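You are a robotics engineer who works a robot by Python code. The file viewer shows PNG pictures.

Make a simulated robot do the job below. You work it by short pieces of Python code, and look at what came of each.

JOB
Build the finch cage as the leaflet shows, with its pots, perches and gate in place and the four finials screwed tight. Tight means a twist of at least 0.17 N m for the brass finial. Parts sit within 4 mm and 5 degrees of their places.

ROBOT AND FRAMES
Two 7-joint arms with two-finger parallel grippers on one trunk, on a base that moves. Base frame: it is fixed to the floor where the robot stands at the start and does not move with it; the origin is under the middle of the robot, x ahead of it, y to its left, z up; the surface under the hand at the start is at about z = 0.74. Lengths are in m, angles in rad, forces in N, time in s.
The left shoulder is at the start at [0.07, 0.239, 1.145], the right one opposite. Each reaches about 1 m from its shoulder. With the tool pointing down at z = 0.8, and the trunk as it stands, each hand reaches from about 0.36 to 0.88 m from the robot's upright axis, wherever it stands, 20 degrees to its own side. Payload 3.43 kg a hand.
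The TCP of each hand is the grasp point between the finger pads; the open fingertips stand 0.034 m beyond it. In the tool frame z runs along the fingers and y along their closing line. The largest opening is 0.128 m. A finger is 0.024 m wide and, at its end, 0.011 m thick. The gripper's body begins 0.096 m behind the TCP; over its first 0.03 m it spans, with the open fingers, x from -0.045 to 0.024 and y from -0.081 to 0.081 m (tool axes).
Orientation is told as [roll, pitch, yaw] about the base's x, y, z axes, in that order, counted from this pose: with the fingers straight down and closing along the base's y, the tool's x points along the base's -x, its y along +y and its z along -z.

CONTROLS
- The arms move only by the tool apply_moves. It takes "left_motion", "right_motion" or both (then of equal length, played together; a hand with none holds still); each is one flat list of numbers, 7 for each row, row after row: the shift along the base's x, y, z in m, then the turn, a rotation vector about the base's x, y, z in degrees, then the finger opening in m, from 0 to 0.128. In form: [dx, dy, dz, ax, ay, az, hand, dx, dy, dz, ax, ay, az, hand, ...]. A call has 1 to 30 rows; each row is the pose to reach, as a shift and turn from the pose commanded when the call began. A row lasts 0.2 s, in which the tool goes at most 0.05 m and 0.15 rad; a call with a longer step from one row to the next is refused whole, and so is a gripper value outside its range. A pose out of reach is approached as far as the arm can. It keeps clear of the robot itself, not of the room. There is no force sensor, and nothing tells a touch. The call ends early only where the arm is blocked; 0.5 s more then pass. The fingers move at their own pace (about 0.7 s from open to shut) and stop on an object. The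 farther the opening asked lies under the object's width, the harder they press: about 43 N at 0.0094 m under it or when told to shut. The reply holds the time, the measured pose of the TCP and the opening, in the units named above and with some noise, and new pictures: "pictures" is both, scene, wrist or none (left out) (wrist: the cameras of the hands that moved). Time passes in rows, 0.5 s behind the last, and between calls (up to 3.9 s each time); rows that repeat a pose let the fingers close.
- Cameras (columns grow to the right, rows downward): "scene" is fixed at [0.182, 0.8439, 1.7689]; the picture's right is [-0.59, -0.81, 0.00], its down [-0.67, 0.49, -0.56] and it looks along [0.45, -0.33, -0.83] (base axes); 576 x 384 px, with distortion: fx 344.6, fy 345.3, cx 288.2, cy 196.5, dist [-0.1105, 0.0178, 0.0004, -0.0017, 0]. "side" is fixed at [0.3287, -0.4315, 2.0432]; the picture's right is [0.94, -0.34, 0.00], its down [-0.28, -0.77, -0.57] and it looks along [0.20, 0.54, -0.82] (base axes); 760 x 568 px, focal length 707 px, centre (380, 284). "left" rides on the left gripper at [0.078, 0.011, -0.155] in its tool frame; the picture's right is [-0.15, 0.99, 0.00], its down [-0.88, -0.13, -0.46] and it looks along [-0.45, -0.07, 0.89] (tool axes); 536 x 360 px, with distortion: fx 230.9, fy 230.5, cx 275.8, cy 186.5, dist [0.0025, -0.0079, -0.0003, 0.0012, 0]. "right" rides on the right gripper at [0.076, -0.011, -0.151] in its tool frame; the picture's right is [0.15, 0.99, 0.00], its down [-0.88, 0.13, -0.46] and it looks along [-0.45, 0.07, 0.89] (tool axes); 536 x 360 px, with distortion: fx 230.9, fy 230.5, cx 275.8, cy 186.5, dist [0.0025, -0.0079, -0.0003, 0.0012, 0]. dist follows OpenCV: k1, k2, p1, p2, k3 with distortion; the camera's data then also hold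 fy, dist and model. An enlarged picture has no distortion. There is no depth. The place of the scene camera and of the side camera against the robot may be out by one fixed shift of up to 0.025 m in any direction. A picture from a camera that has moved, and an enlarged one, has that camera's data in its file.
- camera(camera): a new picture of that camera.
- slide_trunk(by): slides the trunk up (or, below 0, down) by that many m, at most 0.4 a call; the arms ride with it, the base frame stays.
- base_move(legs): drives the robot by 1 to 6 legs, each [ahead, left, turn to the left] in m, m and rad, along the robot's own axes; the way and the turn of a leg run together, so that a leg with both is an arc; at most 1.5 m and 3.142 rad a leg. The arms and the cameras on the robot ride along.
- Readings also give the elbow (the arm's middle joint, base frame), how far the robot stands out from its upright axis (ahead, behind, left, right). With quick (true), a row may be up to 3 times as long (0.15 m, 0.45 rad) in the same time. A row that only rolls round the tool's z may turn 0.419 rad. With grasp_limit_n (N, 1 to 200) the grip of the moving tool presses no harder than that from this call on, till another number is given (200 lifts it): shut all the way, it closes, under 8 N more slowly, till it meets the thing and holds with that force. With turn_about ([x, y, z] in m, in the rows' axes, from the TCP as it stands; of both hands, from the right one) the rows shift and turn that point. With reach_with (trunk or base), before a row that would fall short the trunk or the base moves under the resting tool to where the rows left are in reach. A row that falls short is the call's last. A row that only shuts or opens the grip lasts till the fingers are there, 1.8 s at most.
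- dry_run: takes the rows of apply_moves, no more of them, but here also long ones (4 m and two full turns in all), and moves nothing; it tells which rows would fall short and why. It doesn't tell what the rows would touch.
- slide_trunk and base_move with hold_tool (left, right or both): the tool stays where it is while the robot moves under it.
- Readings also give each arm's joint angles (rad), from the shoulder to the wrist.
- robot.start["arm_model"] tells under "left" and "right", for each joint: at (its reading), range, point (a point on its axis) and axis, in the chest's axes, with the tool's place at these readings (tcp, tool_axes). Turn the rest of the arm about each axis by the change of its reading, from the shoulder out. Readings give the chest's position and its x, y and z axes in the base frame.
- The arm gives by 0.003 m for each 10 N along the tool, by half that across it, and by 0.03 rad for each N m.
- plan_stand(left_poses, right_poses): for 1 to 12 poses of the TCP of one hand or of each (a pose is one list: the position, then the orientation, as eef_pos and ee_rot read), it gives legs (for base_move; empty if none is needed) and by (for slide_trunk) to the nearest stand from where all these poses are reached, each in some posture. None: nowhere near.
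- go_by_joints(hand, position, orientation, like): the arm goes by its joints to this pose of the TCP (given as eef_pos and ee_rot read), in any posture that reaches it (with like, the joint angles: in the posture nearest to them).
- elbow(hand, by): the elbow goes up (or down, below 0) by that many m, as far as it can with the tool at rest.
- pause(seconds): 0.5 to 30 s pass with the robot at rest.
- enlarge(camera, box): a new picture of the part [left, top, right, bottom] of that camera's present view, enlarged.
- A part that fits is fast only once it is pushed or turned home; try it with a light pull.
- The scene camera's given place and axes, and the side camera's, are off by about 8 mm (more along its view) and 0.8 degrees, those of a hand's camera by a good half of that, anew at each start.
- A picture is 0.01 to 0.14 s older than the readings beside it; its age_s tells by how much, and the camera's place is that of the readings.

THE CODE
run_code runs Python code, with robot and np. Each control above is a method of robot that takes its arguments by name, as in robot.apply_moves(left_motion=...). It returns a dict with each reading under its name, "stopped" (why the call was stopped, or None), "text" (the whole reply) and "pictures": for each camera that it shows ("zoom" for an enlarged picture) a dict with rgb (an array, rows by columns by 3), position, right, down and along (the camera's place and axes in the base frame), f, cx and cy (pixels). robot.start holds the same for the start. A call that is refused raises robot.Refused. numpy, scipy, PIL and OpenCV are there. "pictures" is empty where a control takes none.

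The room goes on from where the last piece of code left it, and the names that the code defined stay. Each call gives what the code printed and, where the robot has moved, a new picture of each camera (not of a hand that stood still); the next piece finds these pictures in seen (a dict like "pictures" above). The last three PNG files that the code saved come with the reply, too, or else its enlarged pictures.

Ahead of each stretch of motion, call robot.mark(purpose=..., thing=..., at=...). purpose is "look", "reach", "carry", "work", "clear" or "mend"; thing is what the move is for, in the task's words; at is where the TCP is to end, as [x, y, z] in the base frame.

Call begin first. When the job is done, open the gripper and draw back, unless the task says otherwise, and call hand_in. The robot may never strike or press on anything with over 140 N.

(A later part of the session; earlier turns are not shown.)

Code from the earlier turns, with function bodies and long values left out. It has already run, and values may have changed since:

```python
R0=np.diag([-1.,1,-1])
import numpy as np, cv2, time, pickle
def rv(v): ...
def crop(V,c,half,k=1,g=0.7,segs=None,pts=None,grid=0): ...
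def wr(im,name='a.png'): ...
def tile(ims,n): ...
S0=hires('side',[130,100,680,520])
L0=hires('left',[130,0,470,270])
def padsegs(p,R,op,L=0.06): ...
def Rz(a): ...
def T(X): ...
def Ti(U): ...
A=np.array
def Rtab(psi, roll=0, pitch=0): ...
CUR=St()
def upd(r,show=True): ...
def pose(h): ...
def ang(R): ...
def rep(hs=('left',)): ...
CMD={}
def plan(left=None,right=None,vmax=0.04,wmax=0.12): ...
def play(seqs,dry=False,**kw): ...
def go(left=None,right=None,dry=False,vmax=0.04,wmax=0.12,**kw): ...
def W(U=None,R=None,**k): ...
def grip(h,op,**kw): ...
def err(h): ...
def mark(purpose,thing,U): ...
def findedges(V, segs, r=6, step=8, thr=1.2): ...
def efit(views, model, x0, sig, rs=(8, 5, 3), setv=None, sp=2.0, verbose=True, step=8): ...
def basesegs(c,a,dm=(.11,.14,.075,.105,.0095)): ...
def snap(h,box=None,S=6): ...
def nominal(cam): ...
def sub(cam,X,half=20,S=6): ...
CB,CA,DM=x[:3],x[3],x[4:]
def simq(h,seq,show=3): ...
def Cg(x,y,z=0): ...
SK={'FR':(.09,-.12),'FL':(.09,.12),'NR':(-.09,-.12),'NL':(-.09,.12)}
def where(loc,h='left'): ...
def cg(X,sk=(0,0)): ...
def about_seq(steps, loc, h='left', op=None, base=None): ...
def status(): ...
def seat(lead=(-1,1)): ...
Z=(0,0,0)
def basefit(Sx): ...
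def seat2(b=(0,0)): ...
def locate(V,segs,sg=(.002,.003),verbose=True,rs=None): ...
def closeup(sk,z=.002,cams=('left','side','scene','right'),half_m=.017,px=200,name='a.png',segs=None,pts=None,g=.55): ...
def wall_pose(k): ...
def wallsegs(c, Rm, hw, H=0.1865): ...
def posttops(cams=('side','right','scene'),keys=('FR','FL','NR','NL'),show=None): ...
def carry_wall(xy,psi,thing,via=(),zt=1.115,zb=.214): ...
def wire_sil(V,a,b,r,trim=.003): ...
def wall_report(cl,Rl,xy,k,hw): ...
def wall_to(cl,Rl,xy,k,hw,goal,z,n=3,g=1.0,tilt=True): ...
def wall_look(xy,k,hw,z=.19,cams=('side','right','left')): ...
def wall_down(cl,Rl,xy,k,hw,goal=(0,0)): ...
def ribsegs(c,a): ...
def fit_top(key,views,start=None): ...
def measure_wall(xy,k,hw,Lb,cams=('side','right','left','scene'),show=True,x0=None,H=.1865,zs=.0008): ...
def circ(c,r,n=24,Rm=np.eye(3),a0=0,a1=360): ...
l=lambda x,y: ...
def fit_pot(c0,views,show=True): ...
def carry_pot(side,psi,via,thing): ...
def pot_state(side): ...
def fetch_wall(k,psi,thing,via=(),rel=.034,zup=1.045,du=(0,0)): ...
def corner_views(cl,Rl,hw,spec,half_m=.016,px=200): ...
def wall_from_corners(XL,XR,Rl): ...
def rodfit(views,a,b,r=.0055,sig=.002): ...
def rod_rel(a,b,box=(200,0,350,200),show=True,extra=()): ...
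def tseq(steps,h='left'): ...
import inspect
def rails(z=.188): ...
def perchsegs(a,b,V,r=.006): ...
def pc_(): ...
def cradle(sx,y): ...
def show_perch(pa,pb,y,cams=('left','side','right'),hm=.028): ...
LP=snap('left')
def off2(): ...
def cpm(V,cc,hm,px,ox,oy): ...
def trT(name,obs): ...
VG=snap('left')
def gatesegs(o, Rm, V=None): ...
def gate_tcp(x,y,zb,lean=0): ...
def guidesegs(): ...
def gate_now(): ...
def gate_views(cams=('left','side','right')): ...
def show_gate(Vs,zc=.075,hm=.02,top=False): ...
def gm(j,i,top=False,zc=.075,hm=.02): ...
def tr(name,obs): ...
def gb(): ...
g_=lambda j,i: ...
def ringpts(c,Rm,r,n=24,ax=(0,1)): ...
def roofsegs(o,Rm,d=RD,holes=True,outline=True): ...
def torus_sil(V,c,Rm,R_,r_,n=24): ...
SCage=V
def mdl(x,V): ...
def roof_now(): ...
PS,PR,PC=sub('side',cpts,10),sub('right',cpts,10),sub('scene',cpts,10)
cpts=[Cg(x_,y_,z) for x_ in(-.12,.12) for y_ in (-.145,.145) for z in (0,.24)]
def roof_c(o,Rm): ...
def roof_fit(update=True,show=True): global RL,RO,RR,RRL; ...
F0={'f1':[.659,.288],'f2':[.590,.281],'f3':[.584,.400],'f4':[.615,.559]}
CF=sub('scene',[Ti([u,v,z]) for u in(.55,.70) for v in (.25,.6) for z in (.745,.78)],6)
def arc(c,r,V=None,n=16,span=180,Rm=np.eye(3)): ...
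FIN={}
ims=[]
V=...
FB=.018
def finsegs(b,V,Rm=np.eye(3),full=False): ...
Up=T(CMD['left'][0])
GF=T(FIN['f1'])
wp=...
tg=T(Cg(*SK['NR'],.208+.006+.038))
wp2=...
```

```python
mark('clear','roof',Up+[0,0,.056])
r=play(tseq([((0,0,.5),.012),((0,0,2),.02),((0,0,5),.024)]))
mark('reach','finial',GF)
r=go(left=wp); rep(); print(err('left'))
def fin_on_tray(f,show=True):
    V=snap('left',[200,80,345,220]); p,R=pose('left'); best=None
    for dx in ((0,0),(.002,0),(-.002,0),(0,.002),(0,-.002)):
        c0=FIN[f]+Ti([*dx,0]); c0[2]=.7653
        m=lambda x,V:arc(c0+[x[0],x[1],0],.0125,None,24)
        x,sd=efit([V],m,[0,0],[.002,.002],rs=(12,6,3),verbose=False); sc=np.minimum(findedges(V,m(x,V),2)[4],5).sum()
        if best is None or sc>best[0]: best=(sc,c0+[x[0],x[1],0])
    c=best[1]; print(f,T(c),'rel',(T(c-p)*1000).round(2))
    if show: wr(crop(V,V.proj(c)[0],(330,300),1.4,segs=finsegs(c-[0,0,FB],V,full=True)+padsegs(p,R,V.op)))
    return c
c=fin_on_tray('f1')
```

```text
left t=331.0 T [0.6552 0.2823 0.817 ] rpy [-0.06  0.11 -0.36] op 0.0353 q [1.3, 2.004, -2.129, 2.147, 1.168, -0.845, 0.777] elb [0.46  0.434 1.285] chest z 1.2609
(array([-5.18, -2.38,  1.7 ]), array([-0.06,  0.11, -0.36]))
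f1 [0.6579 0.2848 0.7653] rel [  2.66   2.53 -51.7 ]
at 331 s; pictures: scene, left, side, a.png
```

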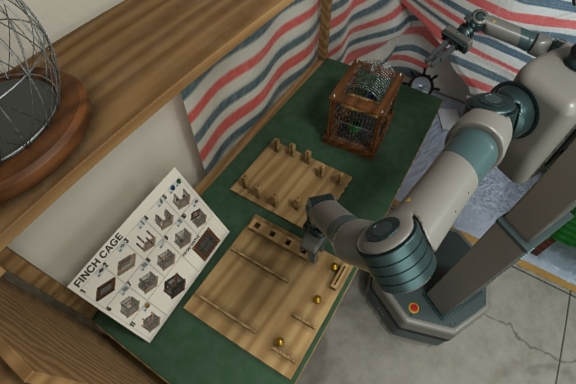

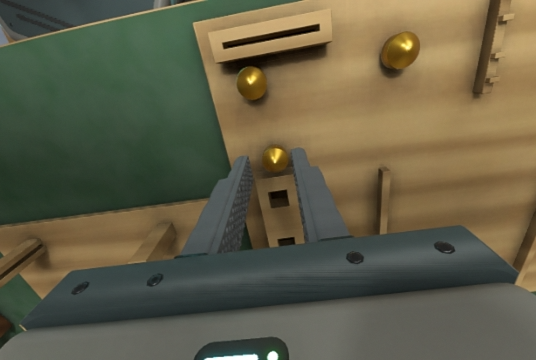

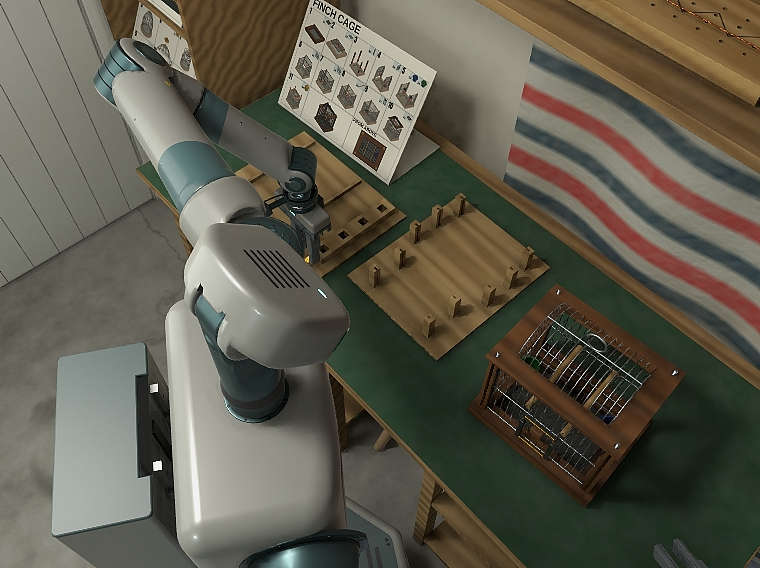

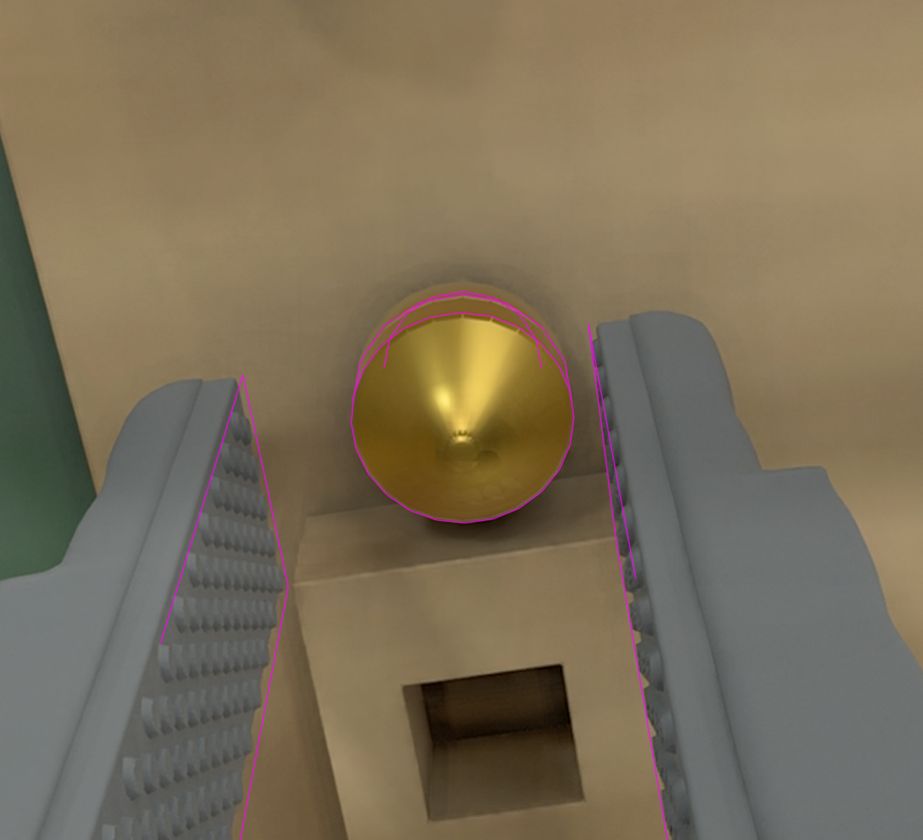

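```python
d=A([2.0,1.6,-31.7])
r=play(tseq([(d*[min(1,2*s),min(1,2*s),s],None) for s in (.3,.65,.9,1)])); rep(); print(err('left'))
c=fin_on_tray('f1')
```

```text
left t=332.4 T [0.6594 0.2854 0.7857] rpy [-0.29  0.17 -0.3 ] op 0.0353 q [1.328, 1.941, -2.231, 2.08, 1.127, -0.77, 0.815] elb [0.484 0.429 1.274] chest z 1.2611
(array([-2.97, -0.84,  2.1 ]), array([-0.29,  0.17, -0.3 ]))
f1 [0.6575 0.2857 0.7653] rel [ -1.93   0.24 -20.4 ]
at 332 s; pictures: scene, left, side, a.png
```

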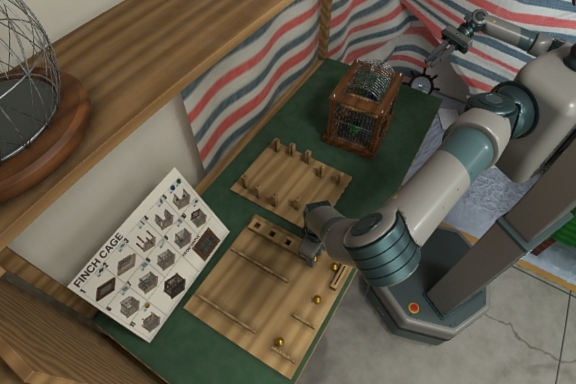

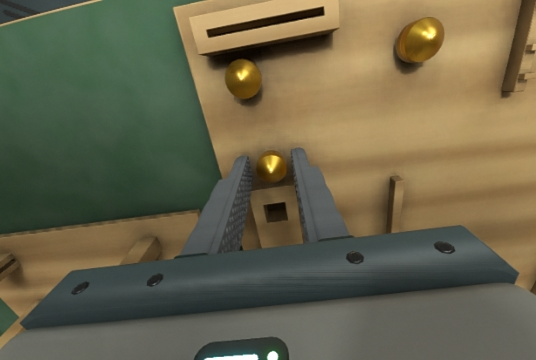

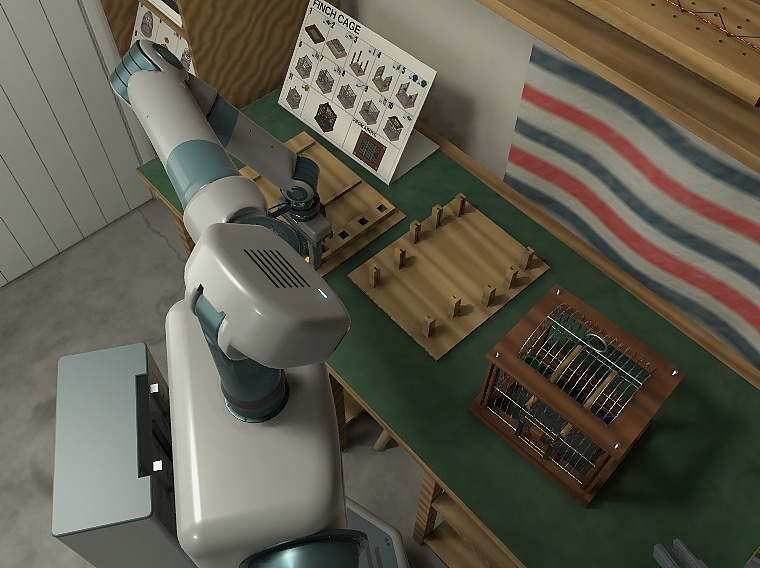

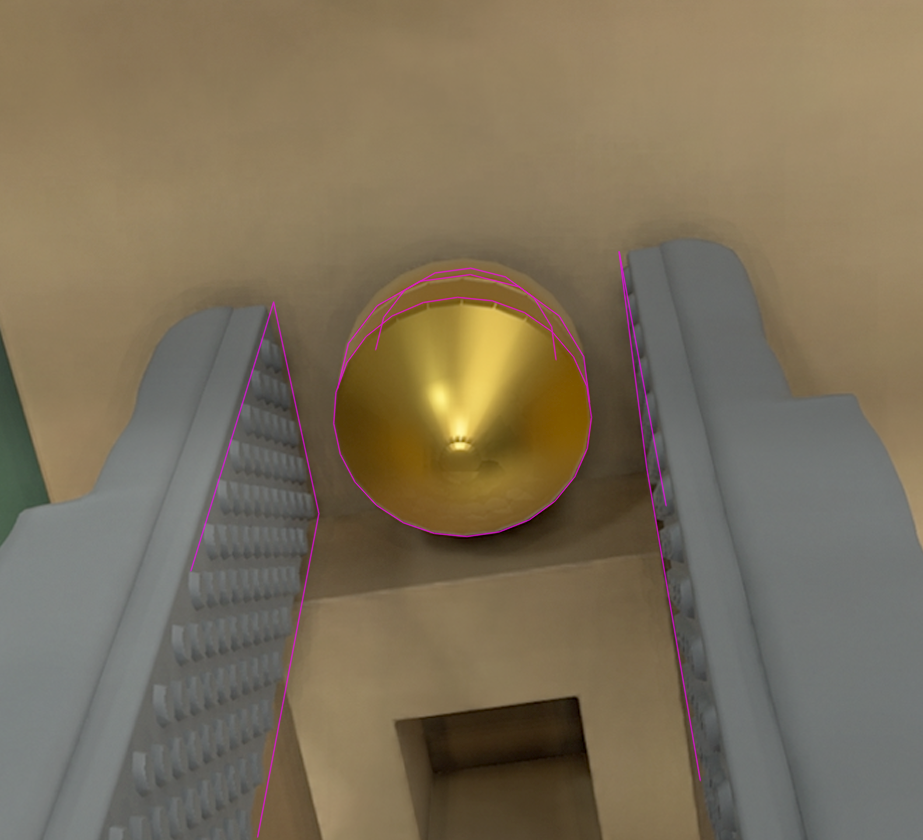

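```python
r=play(tseq([((-1.5,0,0),.031),((-2.0,0,0),.028),((-2.0,0,0),.0)]),grasp_limit_n=22); r=grip('left',0.0); rep(); print(err('left'))
def fin_in_tool(z=.0204,show=True,name='a.png',fitz=False):
    V=snap('left',[225,125,320,215]); V.d=np.zeros(6); p,R=pose('left'); Rm=R@R0.T
    def m(x,V): 
        s=arc(p+R@A([x[0],x[1],z+x[2]]),.01235,None,24,Rm=Rm); return [q for q in s if abs((R.T@((q[0]+q[1])/2-p))[1]-x[1])<.0105]
    best=None
    for dx in (0,.002,-.002):
        x,sd=efit([V],lambda x,V:m(x+[dx,0,0],V),[0,0,0],[.002,.001,.003 if fitz else 1e-5],rs=(12,6,3),verbose=False); x=x+[dx,0,0]; sc=np.minimum(findedges(V,m(x,V),2)[4],5).sum()
        if best is None or sc>best[0]: best=(sc,x)
    x=best[1]; loc=A([x[0],x[1],z+x[2]]); print('cone base in tool',(loc*1000).round(2))
    im=crop(V,V.proj(p+R@loc)[0],(200,200),1.6,segs=m(x,V))
    if show: wr(im,name)
    return loc,im
FLc,_=fin_in_tool()
```

```text
left t=334.2 T [0.6568 0.2854 0.7863] rpy [-0.17  0.17 -0.3 ] op 0.0255 q [1.325, 1.944, -2.232, 2.086, 1.119, -0.768, 0.82] elb [0.485 0.43  1.272] chest z 1.261
(array([-3.57, -0.85,  2.7 ]), array([-0.17,  0.17, -0.3 ]))
cone base in tool [-0.66  0.   20.4 ]
at 334 s; pictures: scene, left, side, a.png
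```

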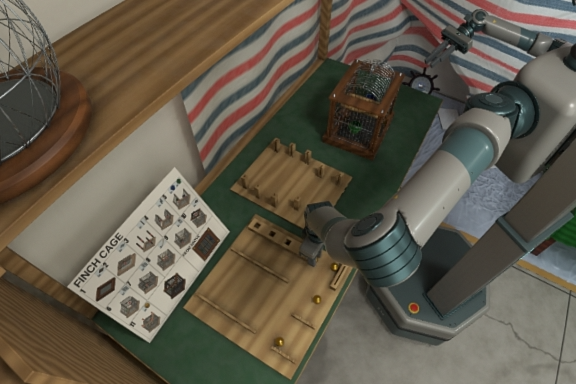

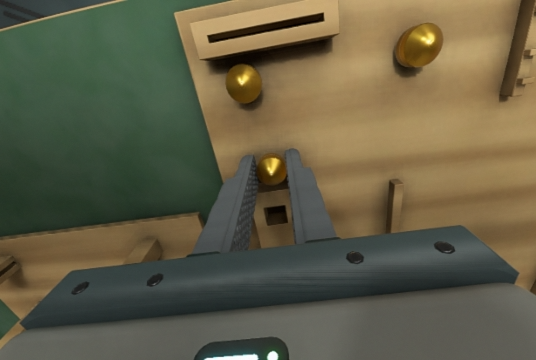

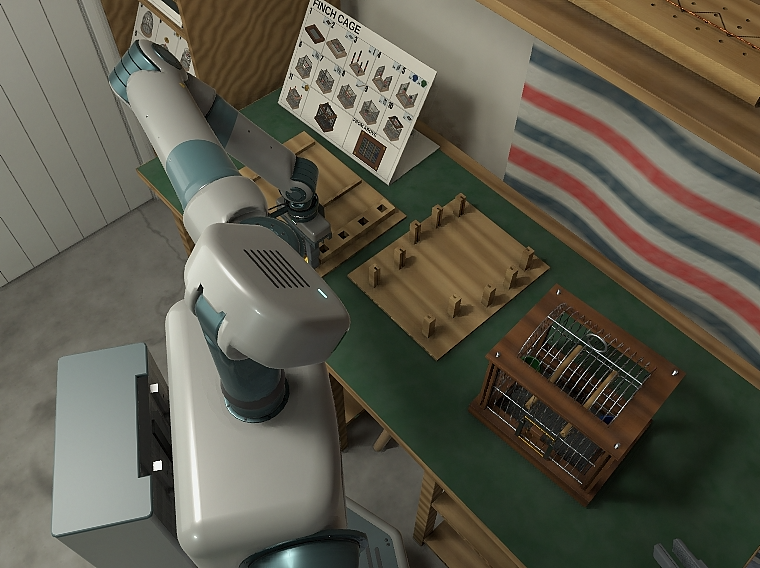

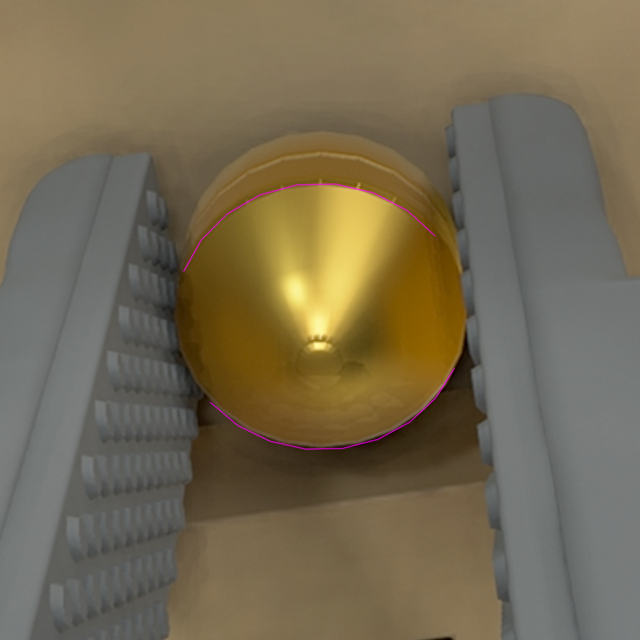

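```python
FBL=A([-.0008,0,.0388])
def carry_fin(sk,psi,via,hover=.006,bias=(.003,.001)):
    Up=T(CMD['left'][0]); R=Rtab(psi); tg=T(Cg(*SK[sk],.2077+hover)-R@FBL)+[*bias,0]
    return [W(Up+[0,0,.025],v=.025,r=.01),W(Up+[0,0,.08],r=.04)]+via+[W(tg+[0,0,.045],R,r=.03),W(tg,v=.02)]
wp=carry_fin('NR',50,[W([.76,.10,.98],Rtab(10),r=.1),W([.76,-.12,1.075],Rtab(20),r=.08),W([.70,-.33,1.075],Rtab(35),r=.06)])
mark('carry','finial',T(Cg(*SK['NR'],.2077+.0388)))
go(left=wp,dry=True)
r=go(left=wp); rep(); print(err('left'))
def fb(sk): return (cg(where(FBL),SK[sk])*1000).round(2)
print(fb('NR'))
def fin_views(sk,cams=('right','side','scene')):
    Vs=[]
    for cam in cams:
        if cam=='right': V=sub(cam,[Cg(*SK[sk],z) for z in (.19,.24)],28); V.d=VRd.copy(); V.p0,V.R0=VRp
        elif cam=='left': V=snap('left',[200,90,350,230])
        else: V=sub(cam,[Cg(*SK[sk],.21)],16); V.d=(PS if cam=='side' else PC).d.copy()
        Vs.append(V)
    return Vs
VRb=sub('right',cpts,8); locate(VRb,basesegs(CB,CA,DM)); VRd=VRb.d.copy(); VRp=(VRb.p0.copy(),VRb.R0.copy())
def studsegs(sk):
    return arc(Cg(*SK[sk],.2074),.0018,None,12)+arc(Cg(*SK[sk],.198),.003,None,12)
def show_fin(sk,Vs,b=None,hm=.024,px=220,zc=.215,segs=True):
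    b=where(FBL) if b is None else b; ims=[]
    for V in Vs:
        cc=Cg(*SK[sk],zc); k=np.linalg.norm(cc-V.pose()[0])/V.f; half=hm/k
        ims.append(crop(V,V.proj(cc)[0],half,px/half,g=.6,segs=(finsegs(b,V,full=True)+studsegs(sk)) if segs else None))
    return tile(ims,len(ims))
Vs=fin_views('NR',('right','side','left')); wr(np.vstack([show_fin('NR',Vs),show_fin('NR',Vs,segs=False)]))
```

```text
26 rows; every row is in reach
left t=340.7 T [ 0.707  -0.462   1.0265] rpy [ 0.11  0.   49.89] op 0.0255 q [1.576, 0.255, -1.567, 1.691, 1.574, -1.573, 2.826] elb [ 0.799 -0.134  1.266] chest z 1.2612
(array([-1.19,  1.47,  1.34]), array([ 0.07,  0.09, -0.11]))
[  1.94   2.37 215.04]
  efit n,med|e|,inl: [('right', 380, 0.43, 0.76)]
at 341 s; pictures: scene, left, side, a.png
```

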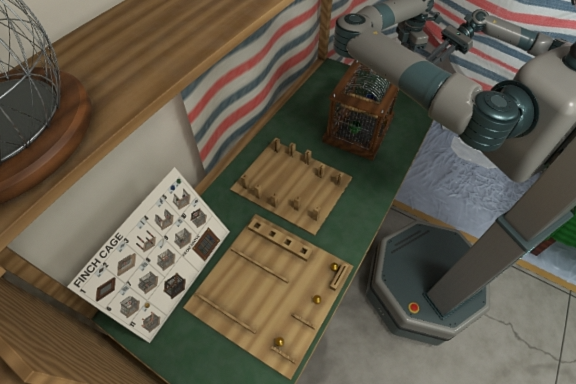

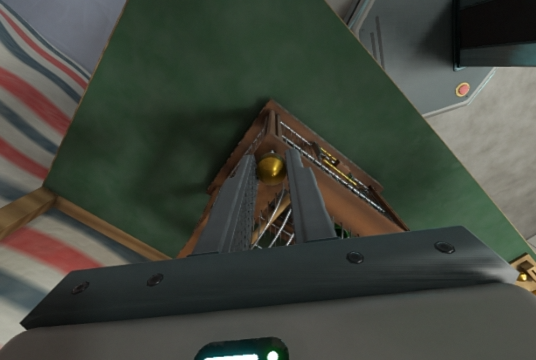

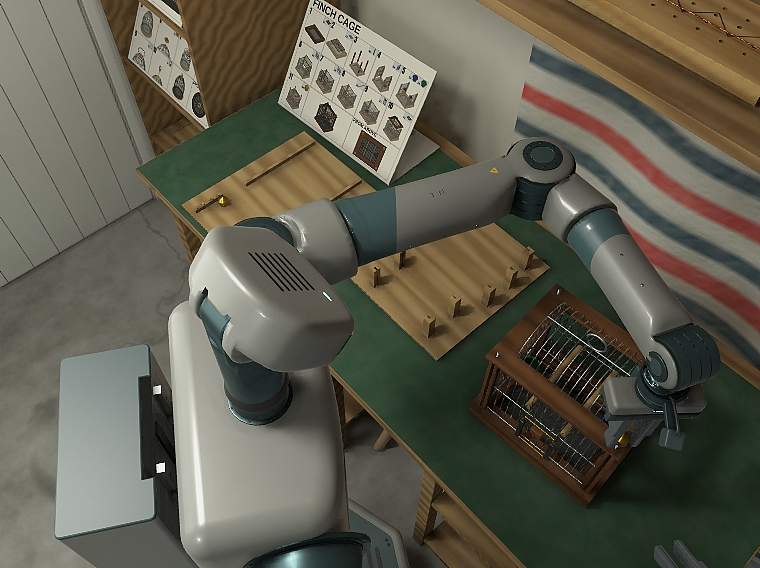

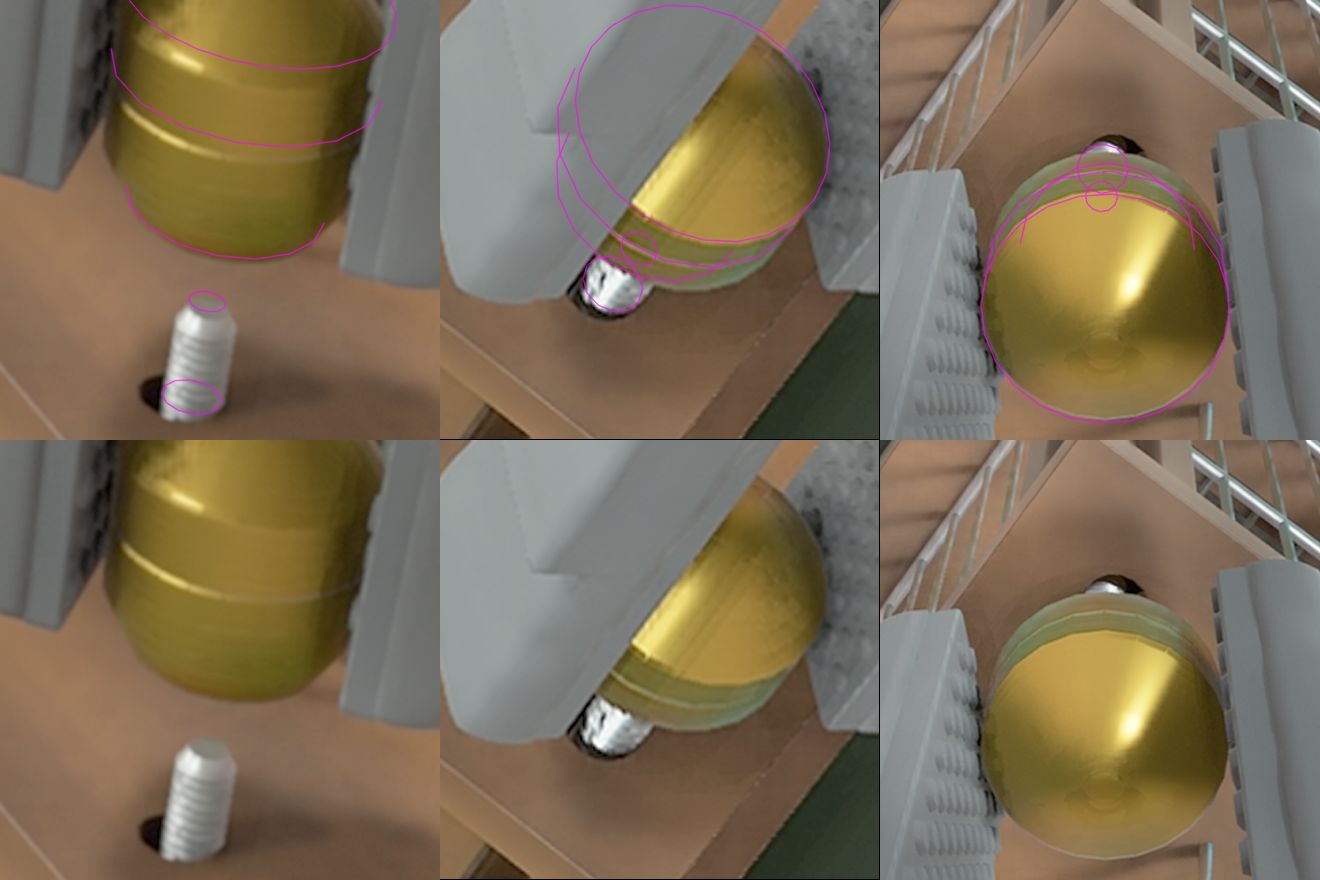

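```python
c=fb('NR'); d=A([-c[0],-c[1],209.3-c[2]])
r=play(about_seq([(d*[.7,.7,.4],Z),(d,Z)],FBL)); print(fb('NR'),err('left'))
Vs=fin_views('NR',('right','side','left')); wr(np.vstack([show_fin('NR',Vs,zc=.21),show_fin('NR',Vs,zc=.21,segs=False)]))
```

```text
[ -0.67  -1.01 208.74] (array([-1.78,  0.41,  0.78]), array([ 0.07,  0.09, -0.11]))
at 341 s; pictures: scene, left, side, a.png
```

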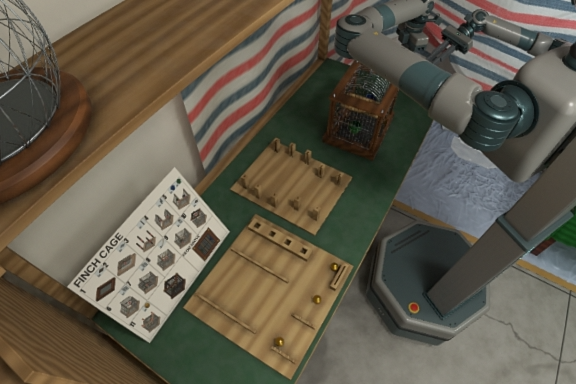

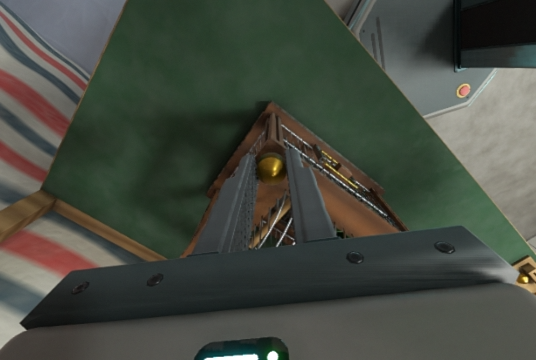

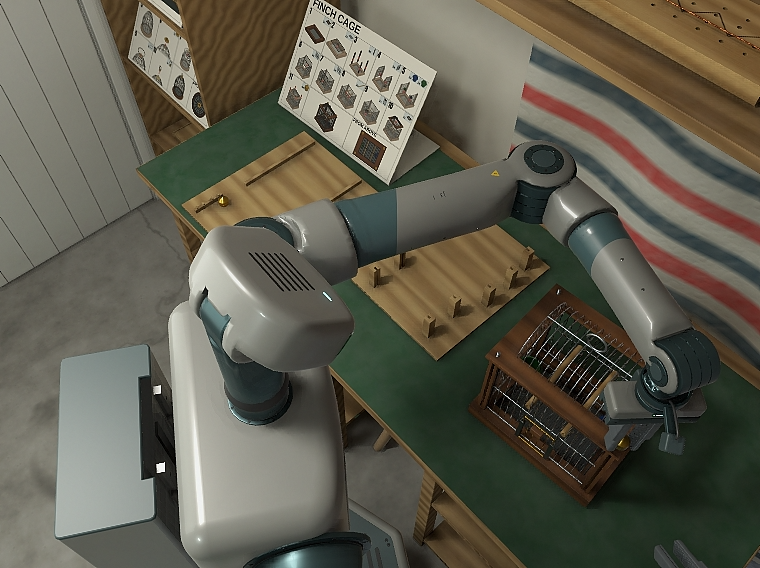

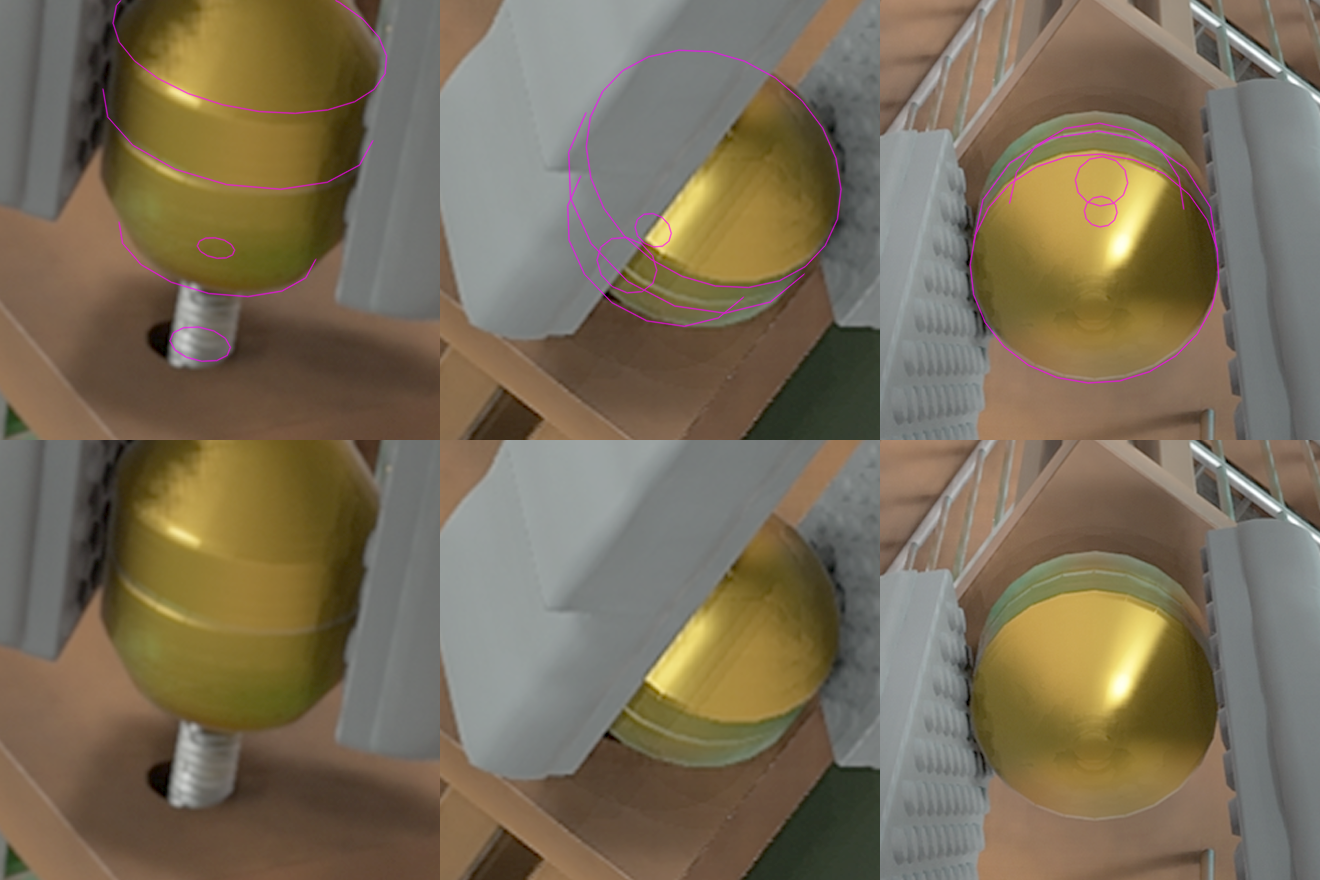

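```python
def fin_model(b,V,Rm=np.eye(3)):
    z=Rm[:,2]
    if V.cam=='right': return arc(b+z*FB,.01235,V,24,130)+arc(b+z*.0113,.0129,V,24,130)+arc(b,.0092,V,24,110)+[s for s in wire_sil(V,b+z*.007,b+z*.011,.0129,0)]
    return arc(b+z*FB,.01235,None,24)+arc(b+z*.0113,.0129,V,24,130)
def occl(segs,V):
    # drop the pieces hidden by the fingers
    p,R=pose('left'); pc=V.pose()[0]; op=CUR.r['left_opening']; out=[]
    for s in segs:
        m=(s[0]+s[1])/2; a=R.T@(m-p); d=R.T@(pc-m); d/=np.linalg.norm(d); P=a+np.linspace(.0005,.2,200)[:,None]*d
        hid=((np.abs(P[:,0])<.0135)&(np.abs(P[:,1])>op/2-.0008)&(np.abs(P[:,1])<op/2+np.where(P[:,2]>.008,.0125,.021))&(P[:,2]<.035)&(P[:,2]>-.096)).any()
        if V.cam!='left': hid|=((P[:,0]>-.047)&(P[:,0]<.026)&(np.abs(P[:,1])<.083)&(P[:,2]<-.094)).any()
        out.append(not hid)
    return out
def fin_fit(sk,Vs,b0,held=True,sig=.0015):
    masks={id(V):(occl(fin_model(b0,V),V) if held else None) for V in Vs}
    def m(x,V):
        s=fin_model(b0+x,V); k=masks[id(V)]; return s if k is None else [q for q,kk in zip(s,k) if kk]
    use=[V for V in Vs if len(m(np.zeros(3),V))>1]
    x,sd=efit(use,m,np.zeros(3),[sig]*3,rs=(8,5,3),step=5); b=b0+x; print('vision',(cg(b,SK[sk])*1000).round(2),(sd*1000).round(2))
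    ims=[]
    for V in Vs:
        cc=Cg(*SK[sk],cg(b,SK[sk])[2]+.007); k=np.linalg.norm(cc-V.pose()[0])/V.f; half=.024/k
        ims.append(crop(V,V.proj(cc)[0],half,220/half,g=.6,segs=m(x,V)+studsegs(sk)))
    return b,tile(ims,len(ims))
b,im=fin_fit('NR',Vs[:2],where(FBL)); wr(im)
```

```text
efit n,med|e|,inl: [('right', 54, 1.89, 0.41), ('side', 28, 0.34, 0.64)]
vision [ -0.09  -0.9  208.43] [0.2  0.19 0.15]
at 341 s; pictures: a.png
```

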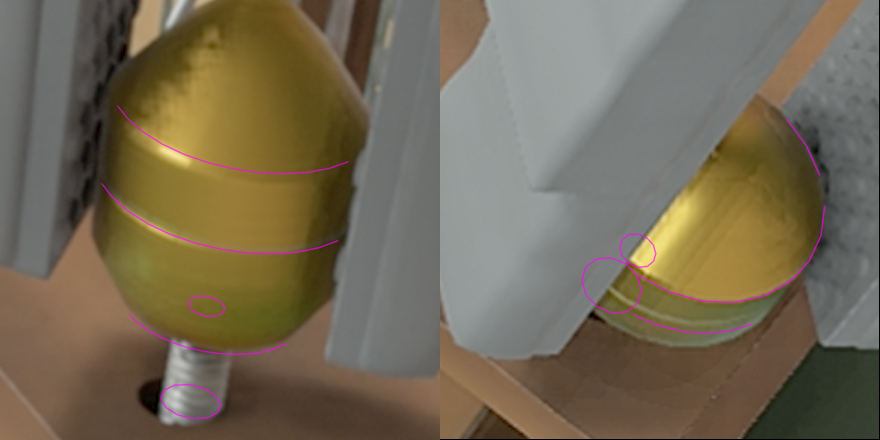

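```python
r=play(about_seq([((.2,.7,-1.2),Z),((.2,.8,-3),Z),((.2,.8,-4.5),Z)],FBL)); print(fb('NR'),err('left'))
Vs=fin_views('NR',('right','side')); b,im=fin_fit('NR',Vs,where(FBL)); wr(im)
```

```text
[ -0.49  -0.88 205.34] (array([-1.75, -0.26,  1.88]), array([ 0.07,  0.09, -0.11]))
  efit n,med|e|,inl: [('right', 54, 1.0, 0.5), ('side', 28, 0.79, 0.57)]
vision [  0.53  -1.02 204.13] [0.21 0.24 0.2 ]
at 342 s; pictures: scene, left, side, a.png
```

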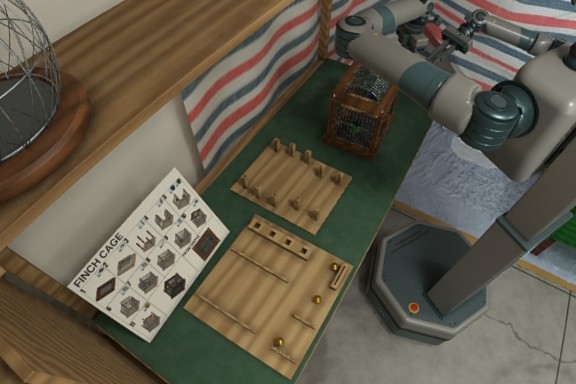

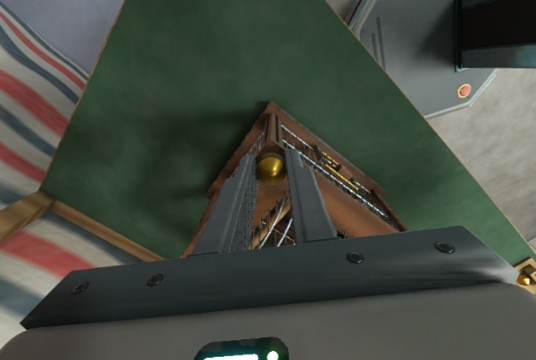

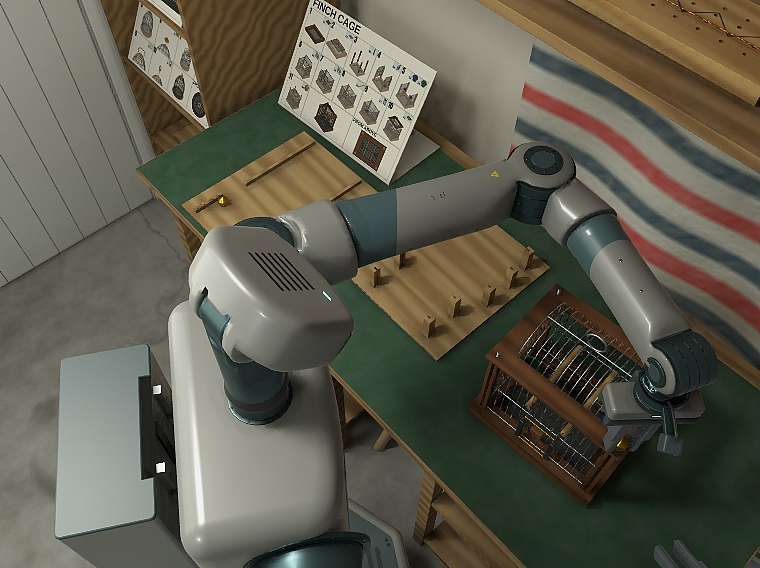

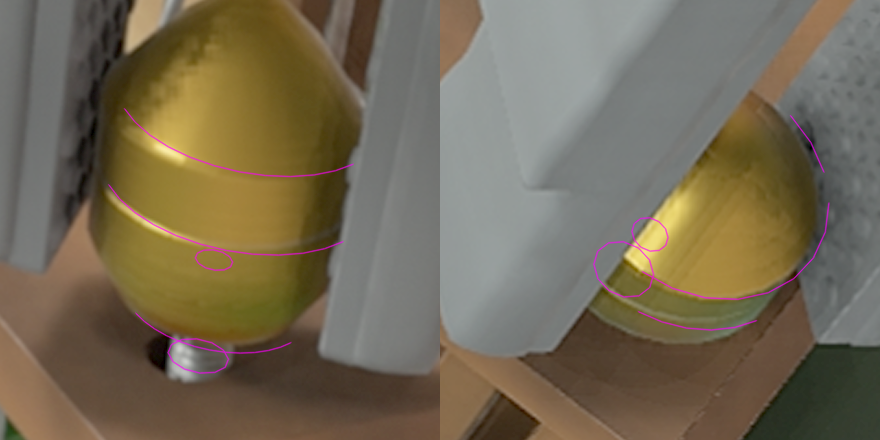

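```python
RV=[Vs[0]]
r=play(about_seq([((0,0,-1.3),Z),((0,0,-2.5),Z)],FBL)); print(fb('NR'),err('left'))
Vs=fin_views('NR',('right','side')); RV.append(Vs[0])
def ruler(sk,V,zs=np.arange(.198,.2301,.002)):
    # ticks on the near surface (r=12.9 mm) of a finial standing on the stud's axis
    d=V.pose()[0]-Cg(*SK[sk],0); d[2]=0; d/=np.linalg.norm(d); n=np.cross([0,0,1],d)
    return [(Cg(*SK[sk],z)+d*.0129-n*w,Cg(*SK[sk],z)+d*.0129+n*w) for z in zs for w in [(.003 if round(z*1000)%10==0 else .001)]]
def show_r(sk,Vl,hm=.02,px=220):
    ims=[]
    for V in Vl:
        cc=Cg(*SK[sk],.211); k=np.linalg.norm(cc-V.pose()[0])/V.f; half=hm/k
        ims.append(crop(V,V.proj(cc)[0],half,px/half,g=.6,segs=ruler(sk,V)))
    return tile(ims,min(3,len(ims)))
wr(show_r('NR',RV,px=330))
```

```text
[ -0.62  -1.63 202.54] (array([-1.87, -1.08,  1.58]), array([ 0.16,  0.01, -0.11]))
at 343 s; pictures: scene, side, a.png
```

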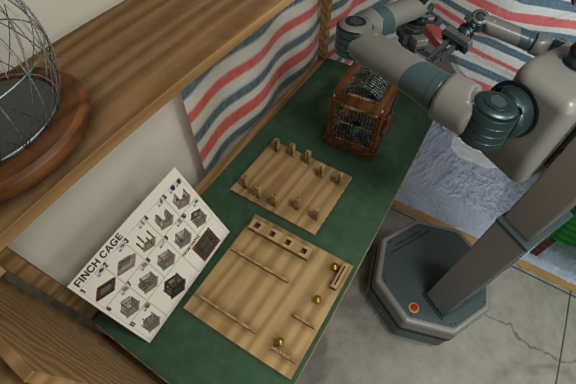

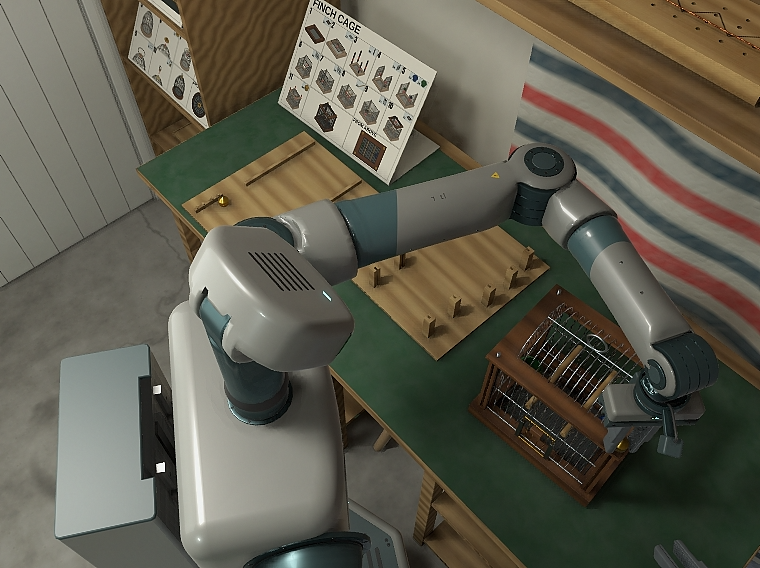

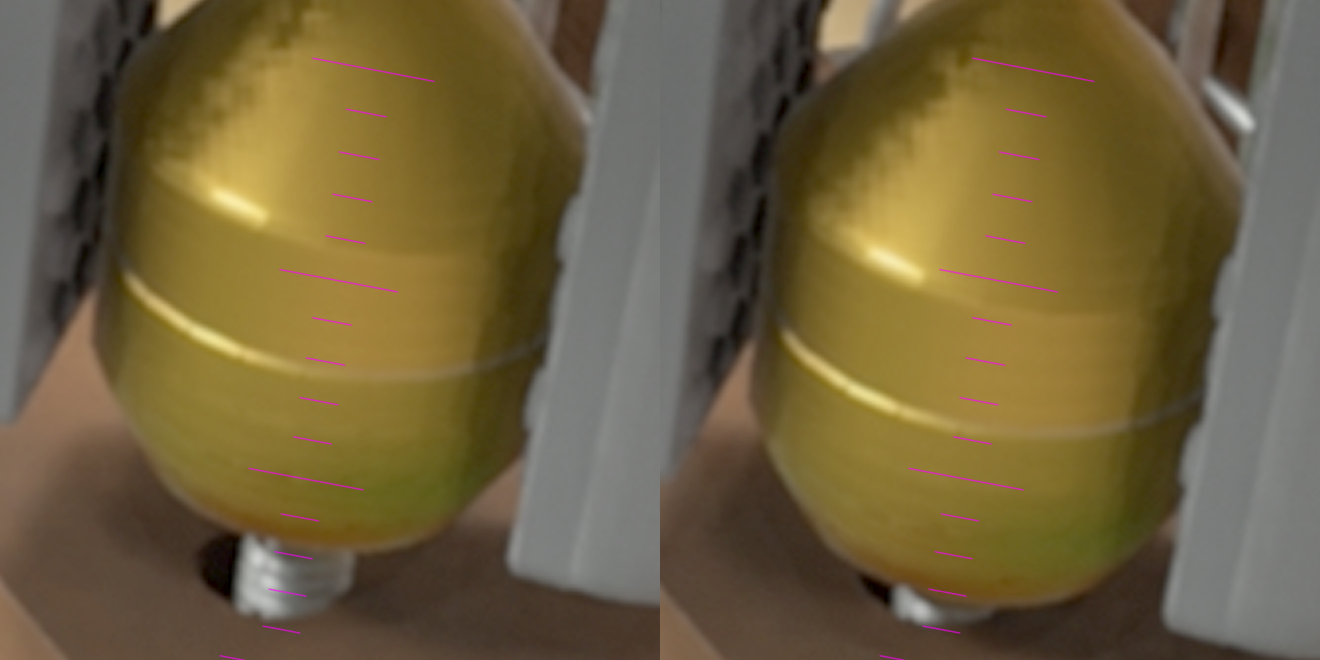

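```python
r=play(about_seq([((0,0.2,-1.3),Z),((0,0.3,-2.5),Z)],FBL)); print(fb('NR'),err('left'))
Vs=fin_views('NR',('right','side')); RV.append(Vs[0]); wr(show_r('NR',RV[-2:],px=330))
```

```text
[ -0.22  -1.46 202.54] (array([-1.41, -1.12,  4.08]), array([ 0.07,  0.09, -0.11]))
at 344 s; pictures: scene, side, a.png
```

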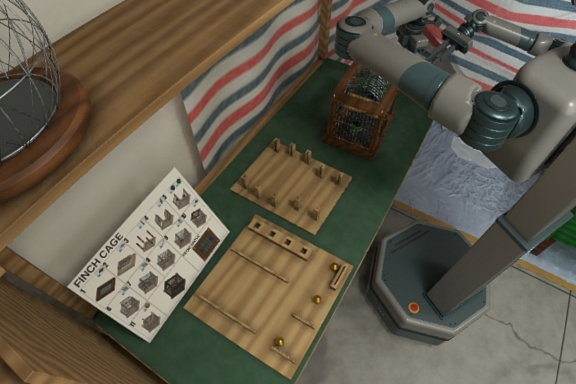

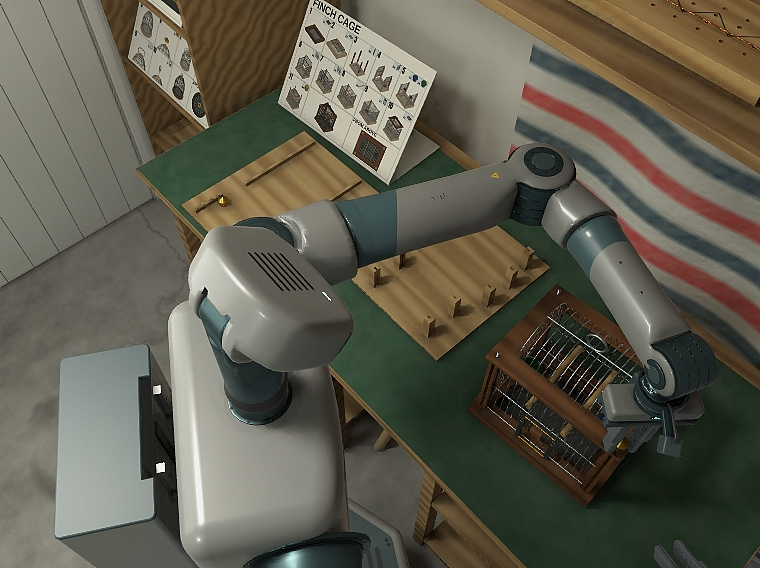

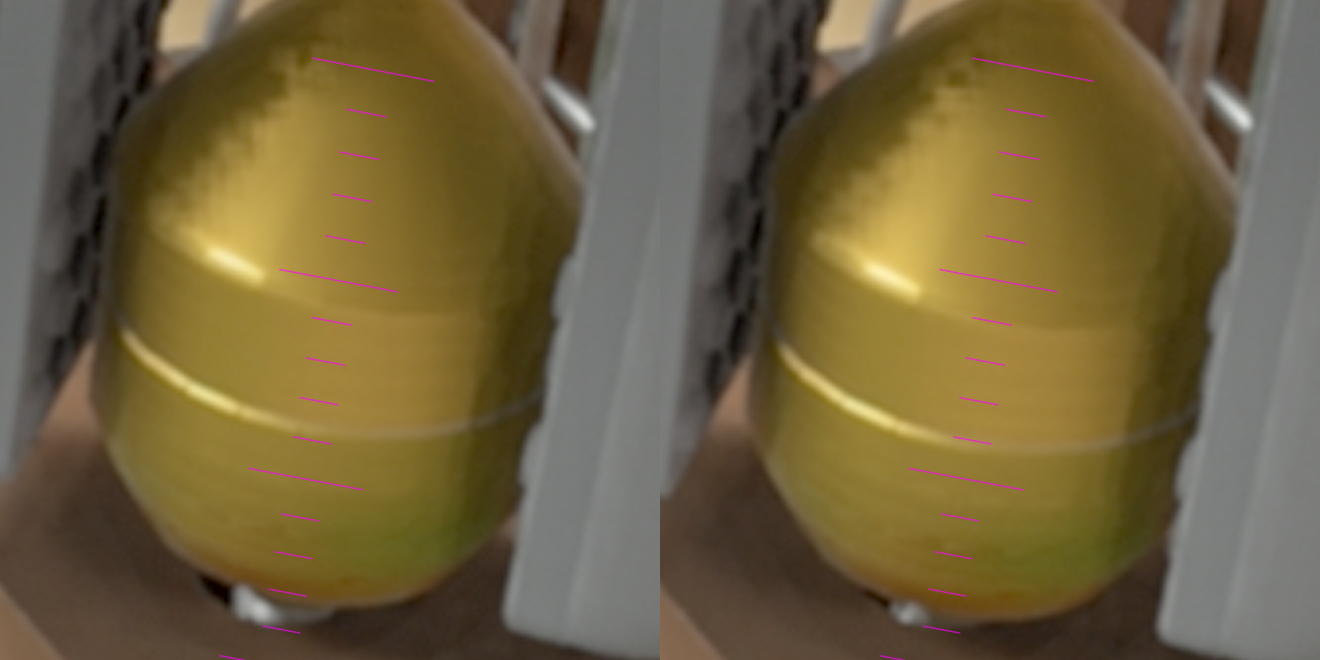

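```python
def roll_rows(deg,dz=0,ecc=Z,op=None,step=23.5,ease=True,shift=(0,0),ops=None):
    pc,Rc=CMD['left']; n=int(np.ceil(abs(deg)/step+(1.0 if ease and abs(deg)>30 else 0))); w=np.ones(n)
    if ease and n>=3: w[0]=w[-1]=.5
    s=np.cumsum(w)/w.sum(); e=Rc@A(ecc,float); e[2]=0; rows=[]; o=CUR.op['left'] if op is None else op
    for i,si in enumerate(s):
        d=e-Rz(np.radians(deg*si))@e+[0,0,dz*si/1000]+Rz(CA)@A([*shift,0])*si/1000
        rows.append([*d,0,0,deg*si,o if ops is None else ops(i,n)])
    return rows
def run_rows(rows,**kw):
    pc,Rc=CMD['left']; r=upd(robot.apply_moves(left_motion=[float(x) for q in rows for x in q],pictures='none',**kw))
    q=rows[-1]; CMD['left']=(pc+A(q[:3]),rv(np.radians(q[3:6]))@Rc); CUR.op['left']=q[6]
    if r['stopped']: print(r['text'][:700])
    return r
def st(sk):
    e=err('left'); q=CUR.r['left_joint angles']; print('t %.1f psi %.2f q7 %.3f op %.4f'%(CUR.r['time'],ang(pose('left')[1])[2],q[6],CUR.r['left_opening']),'tcp',(cg(pose('left')[0],SK[sk])*1000).round(1),'err',e[0],e[1],'q',q[:6])
mark('work','finial',T(Cg(*SK['NR'],.198+.0388)))
st('NR')
try: r=run_rows(roll_rows(-180,dz=0,ecc=(-.0007,0,0)))
except robot.Refused as e:
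    print('refused',e); r=run_rows(roll_rows(-180))
st('NR')
Vs=fin_views('NR',('right','side')); RV.append(Vs[0]); wr(show_r('NR',RV[-2:],px=330))
```

```text
t 343.7 psi 49.89 q7 2.826 op 0.0255 tcp [ -0.7  -2.1 241.3] err [-1.41 -1.12  4.08] [ 0.07  0.09 -0.11] q [1.557, 0.243, -1.576, 1.679, 1.555, -1.562]
t 346.1 psi -130.02 q7 -0.307 op 0.0255 tcp [ -1.8  -0.5 241.4] err [-3.54 -0.71  4.18] [-0.02 -0.21 -0.02] q [1.571, 0.246, -1.595, 1.689, 1.56, -1.546]
at 346 s; pictures: scene, left, side, a.png
```

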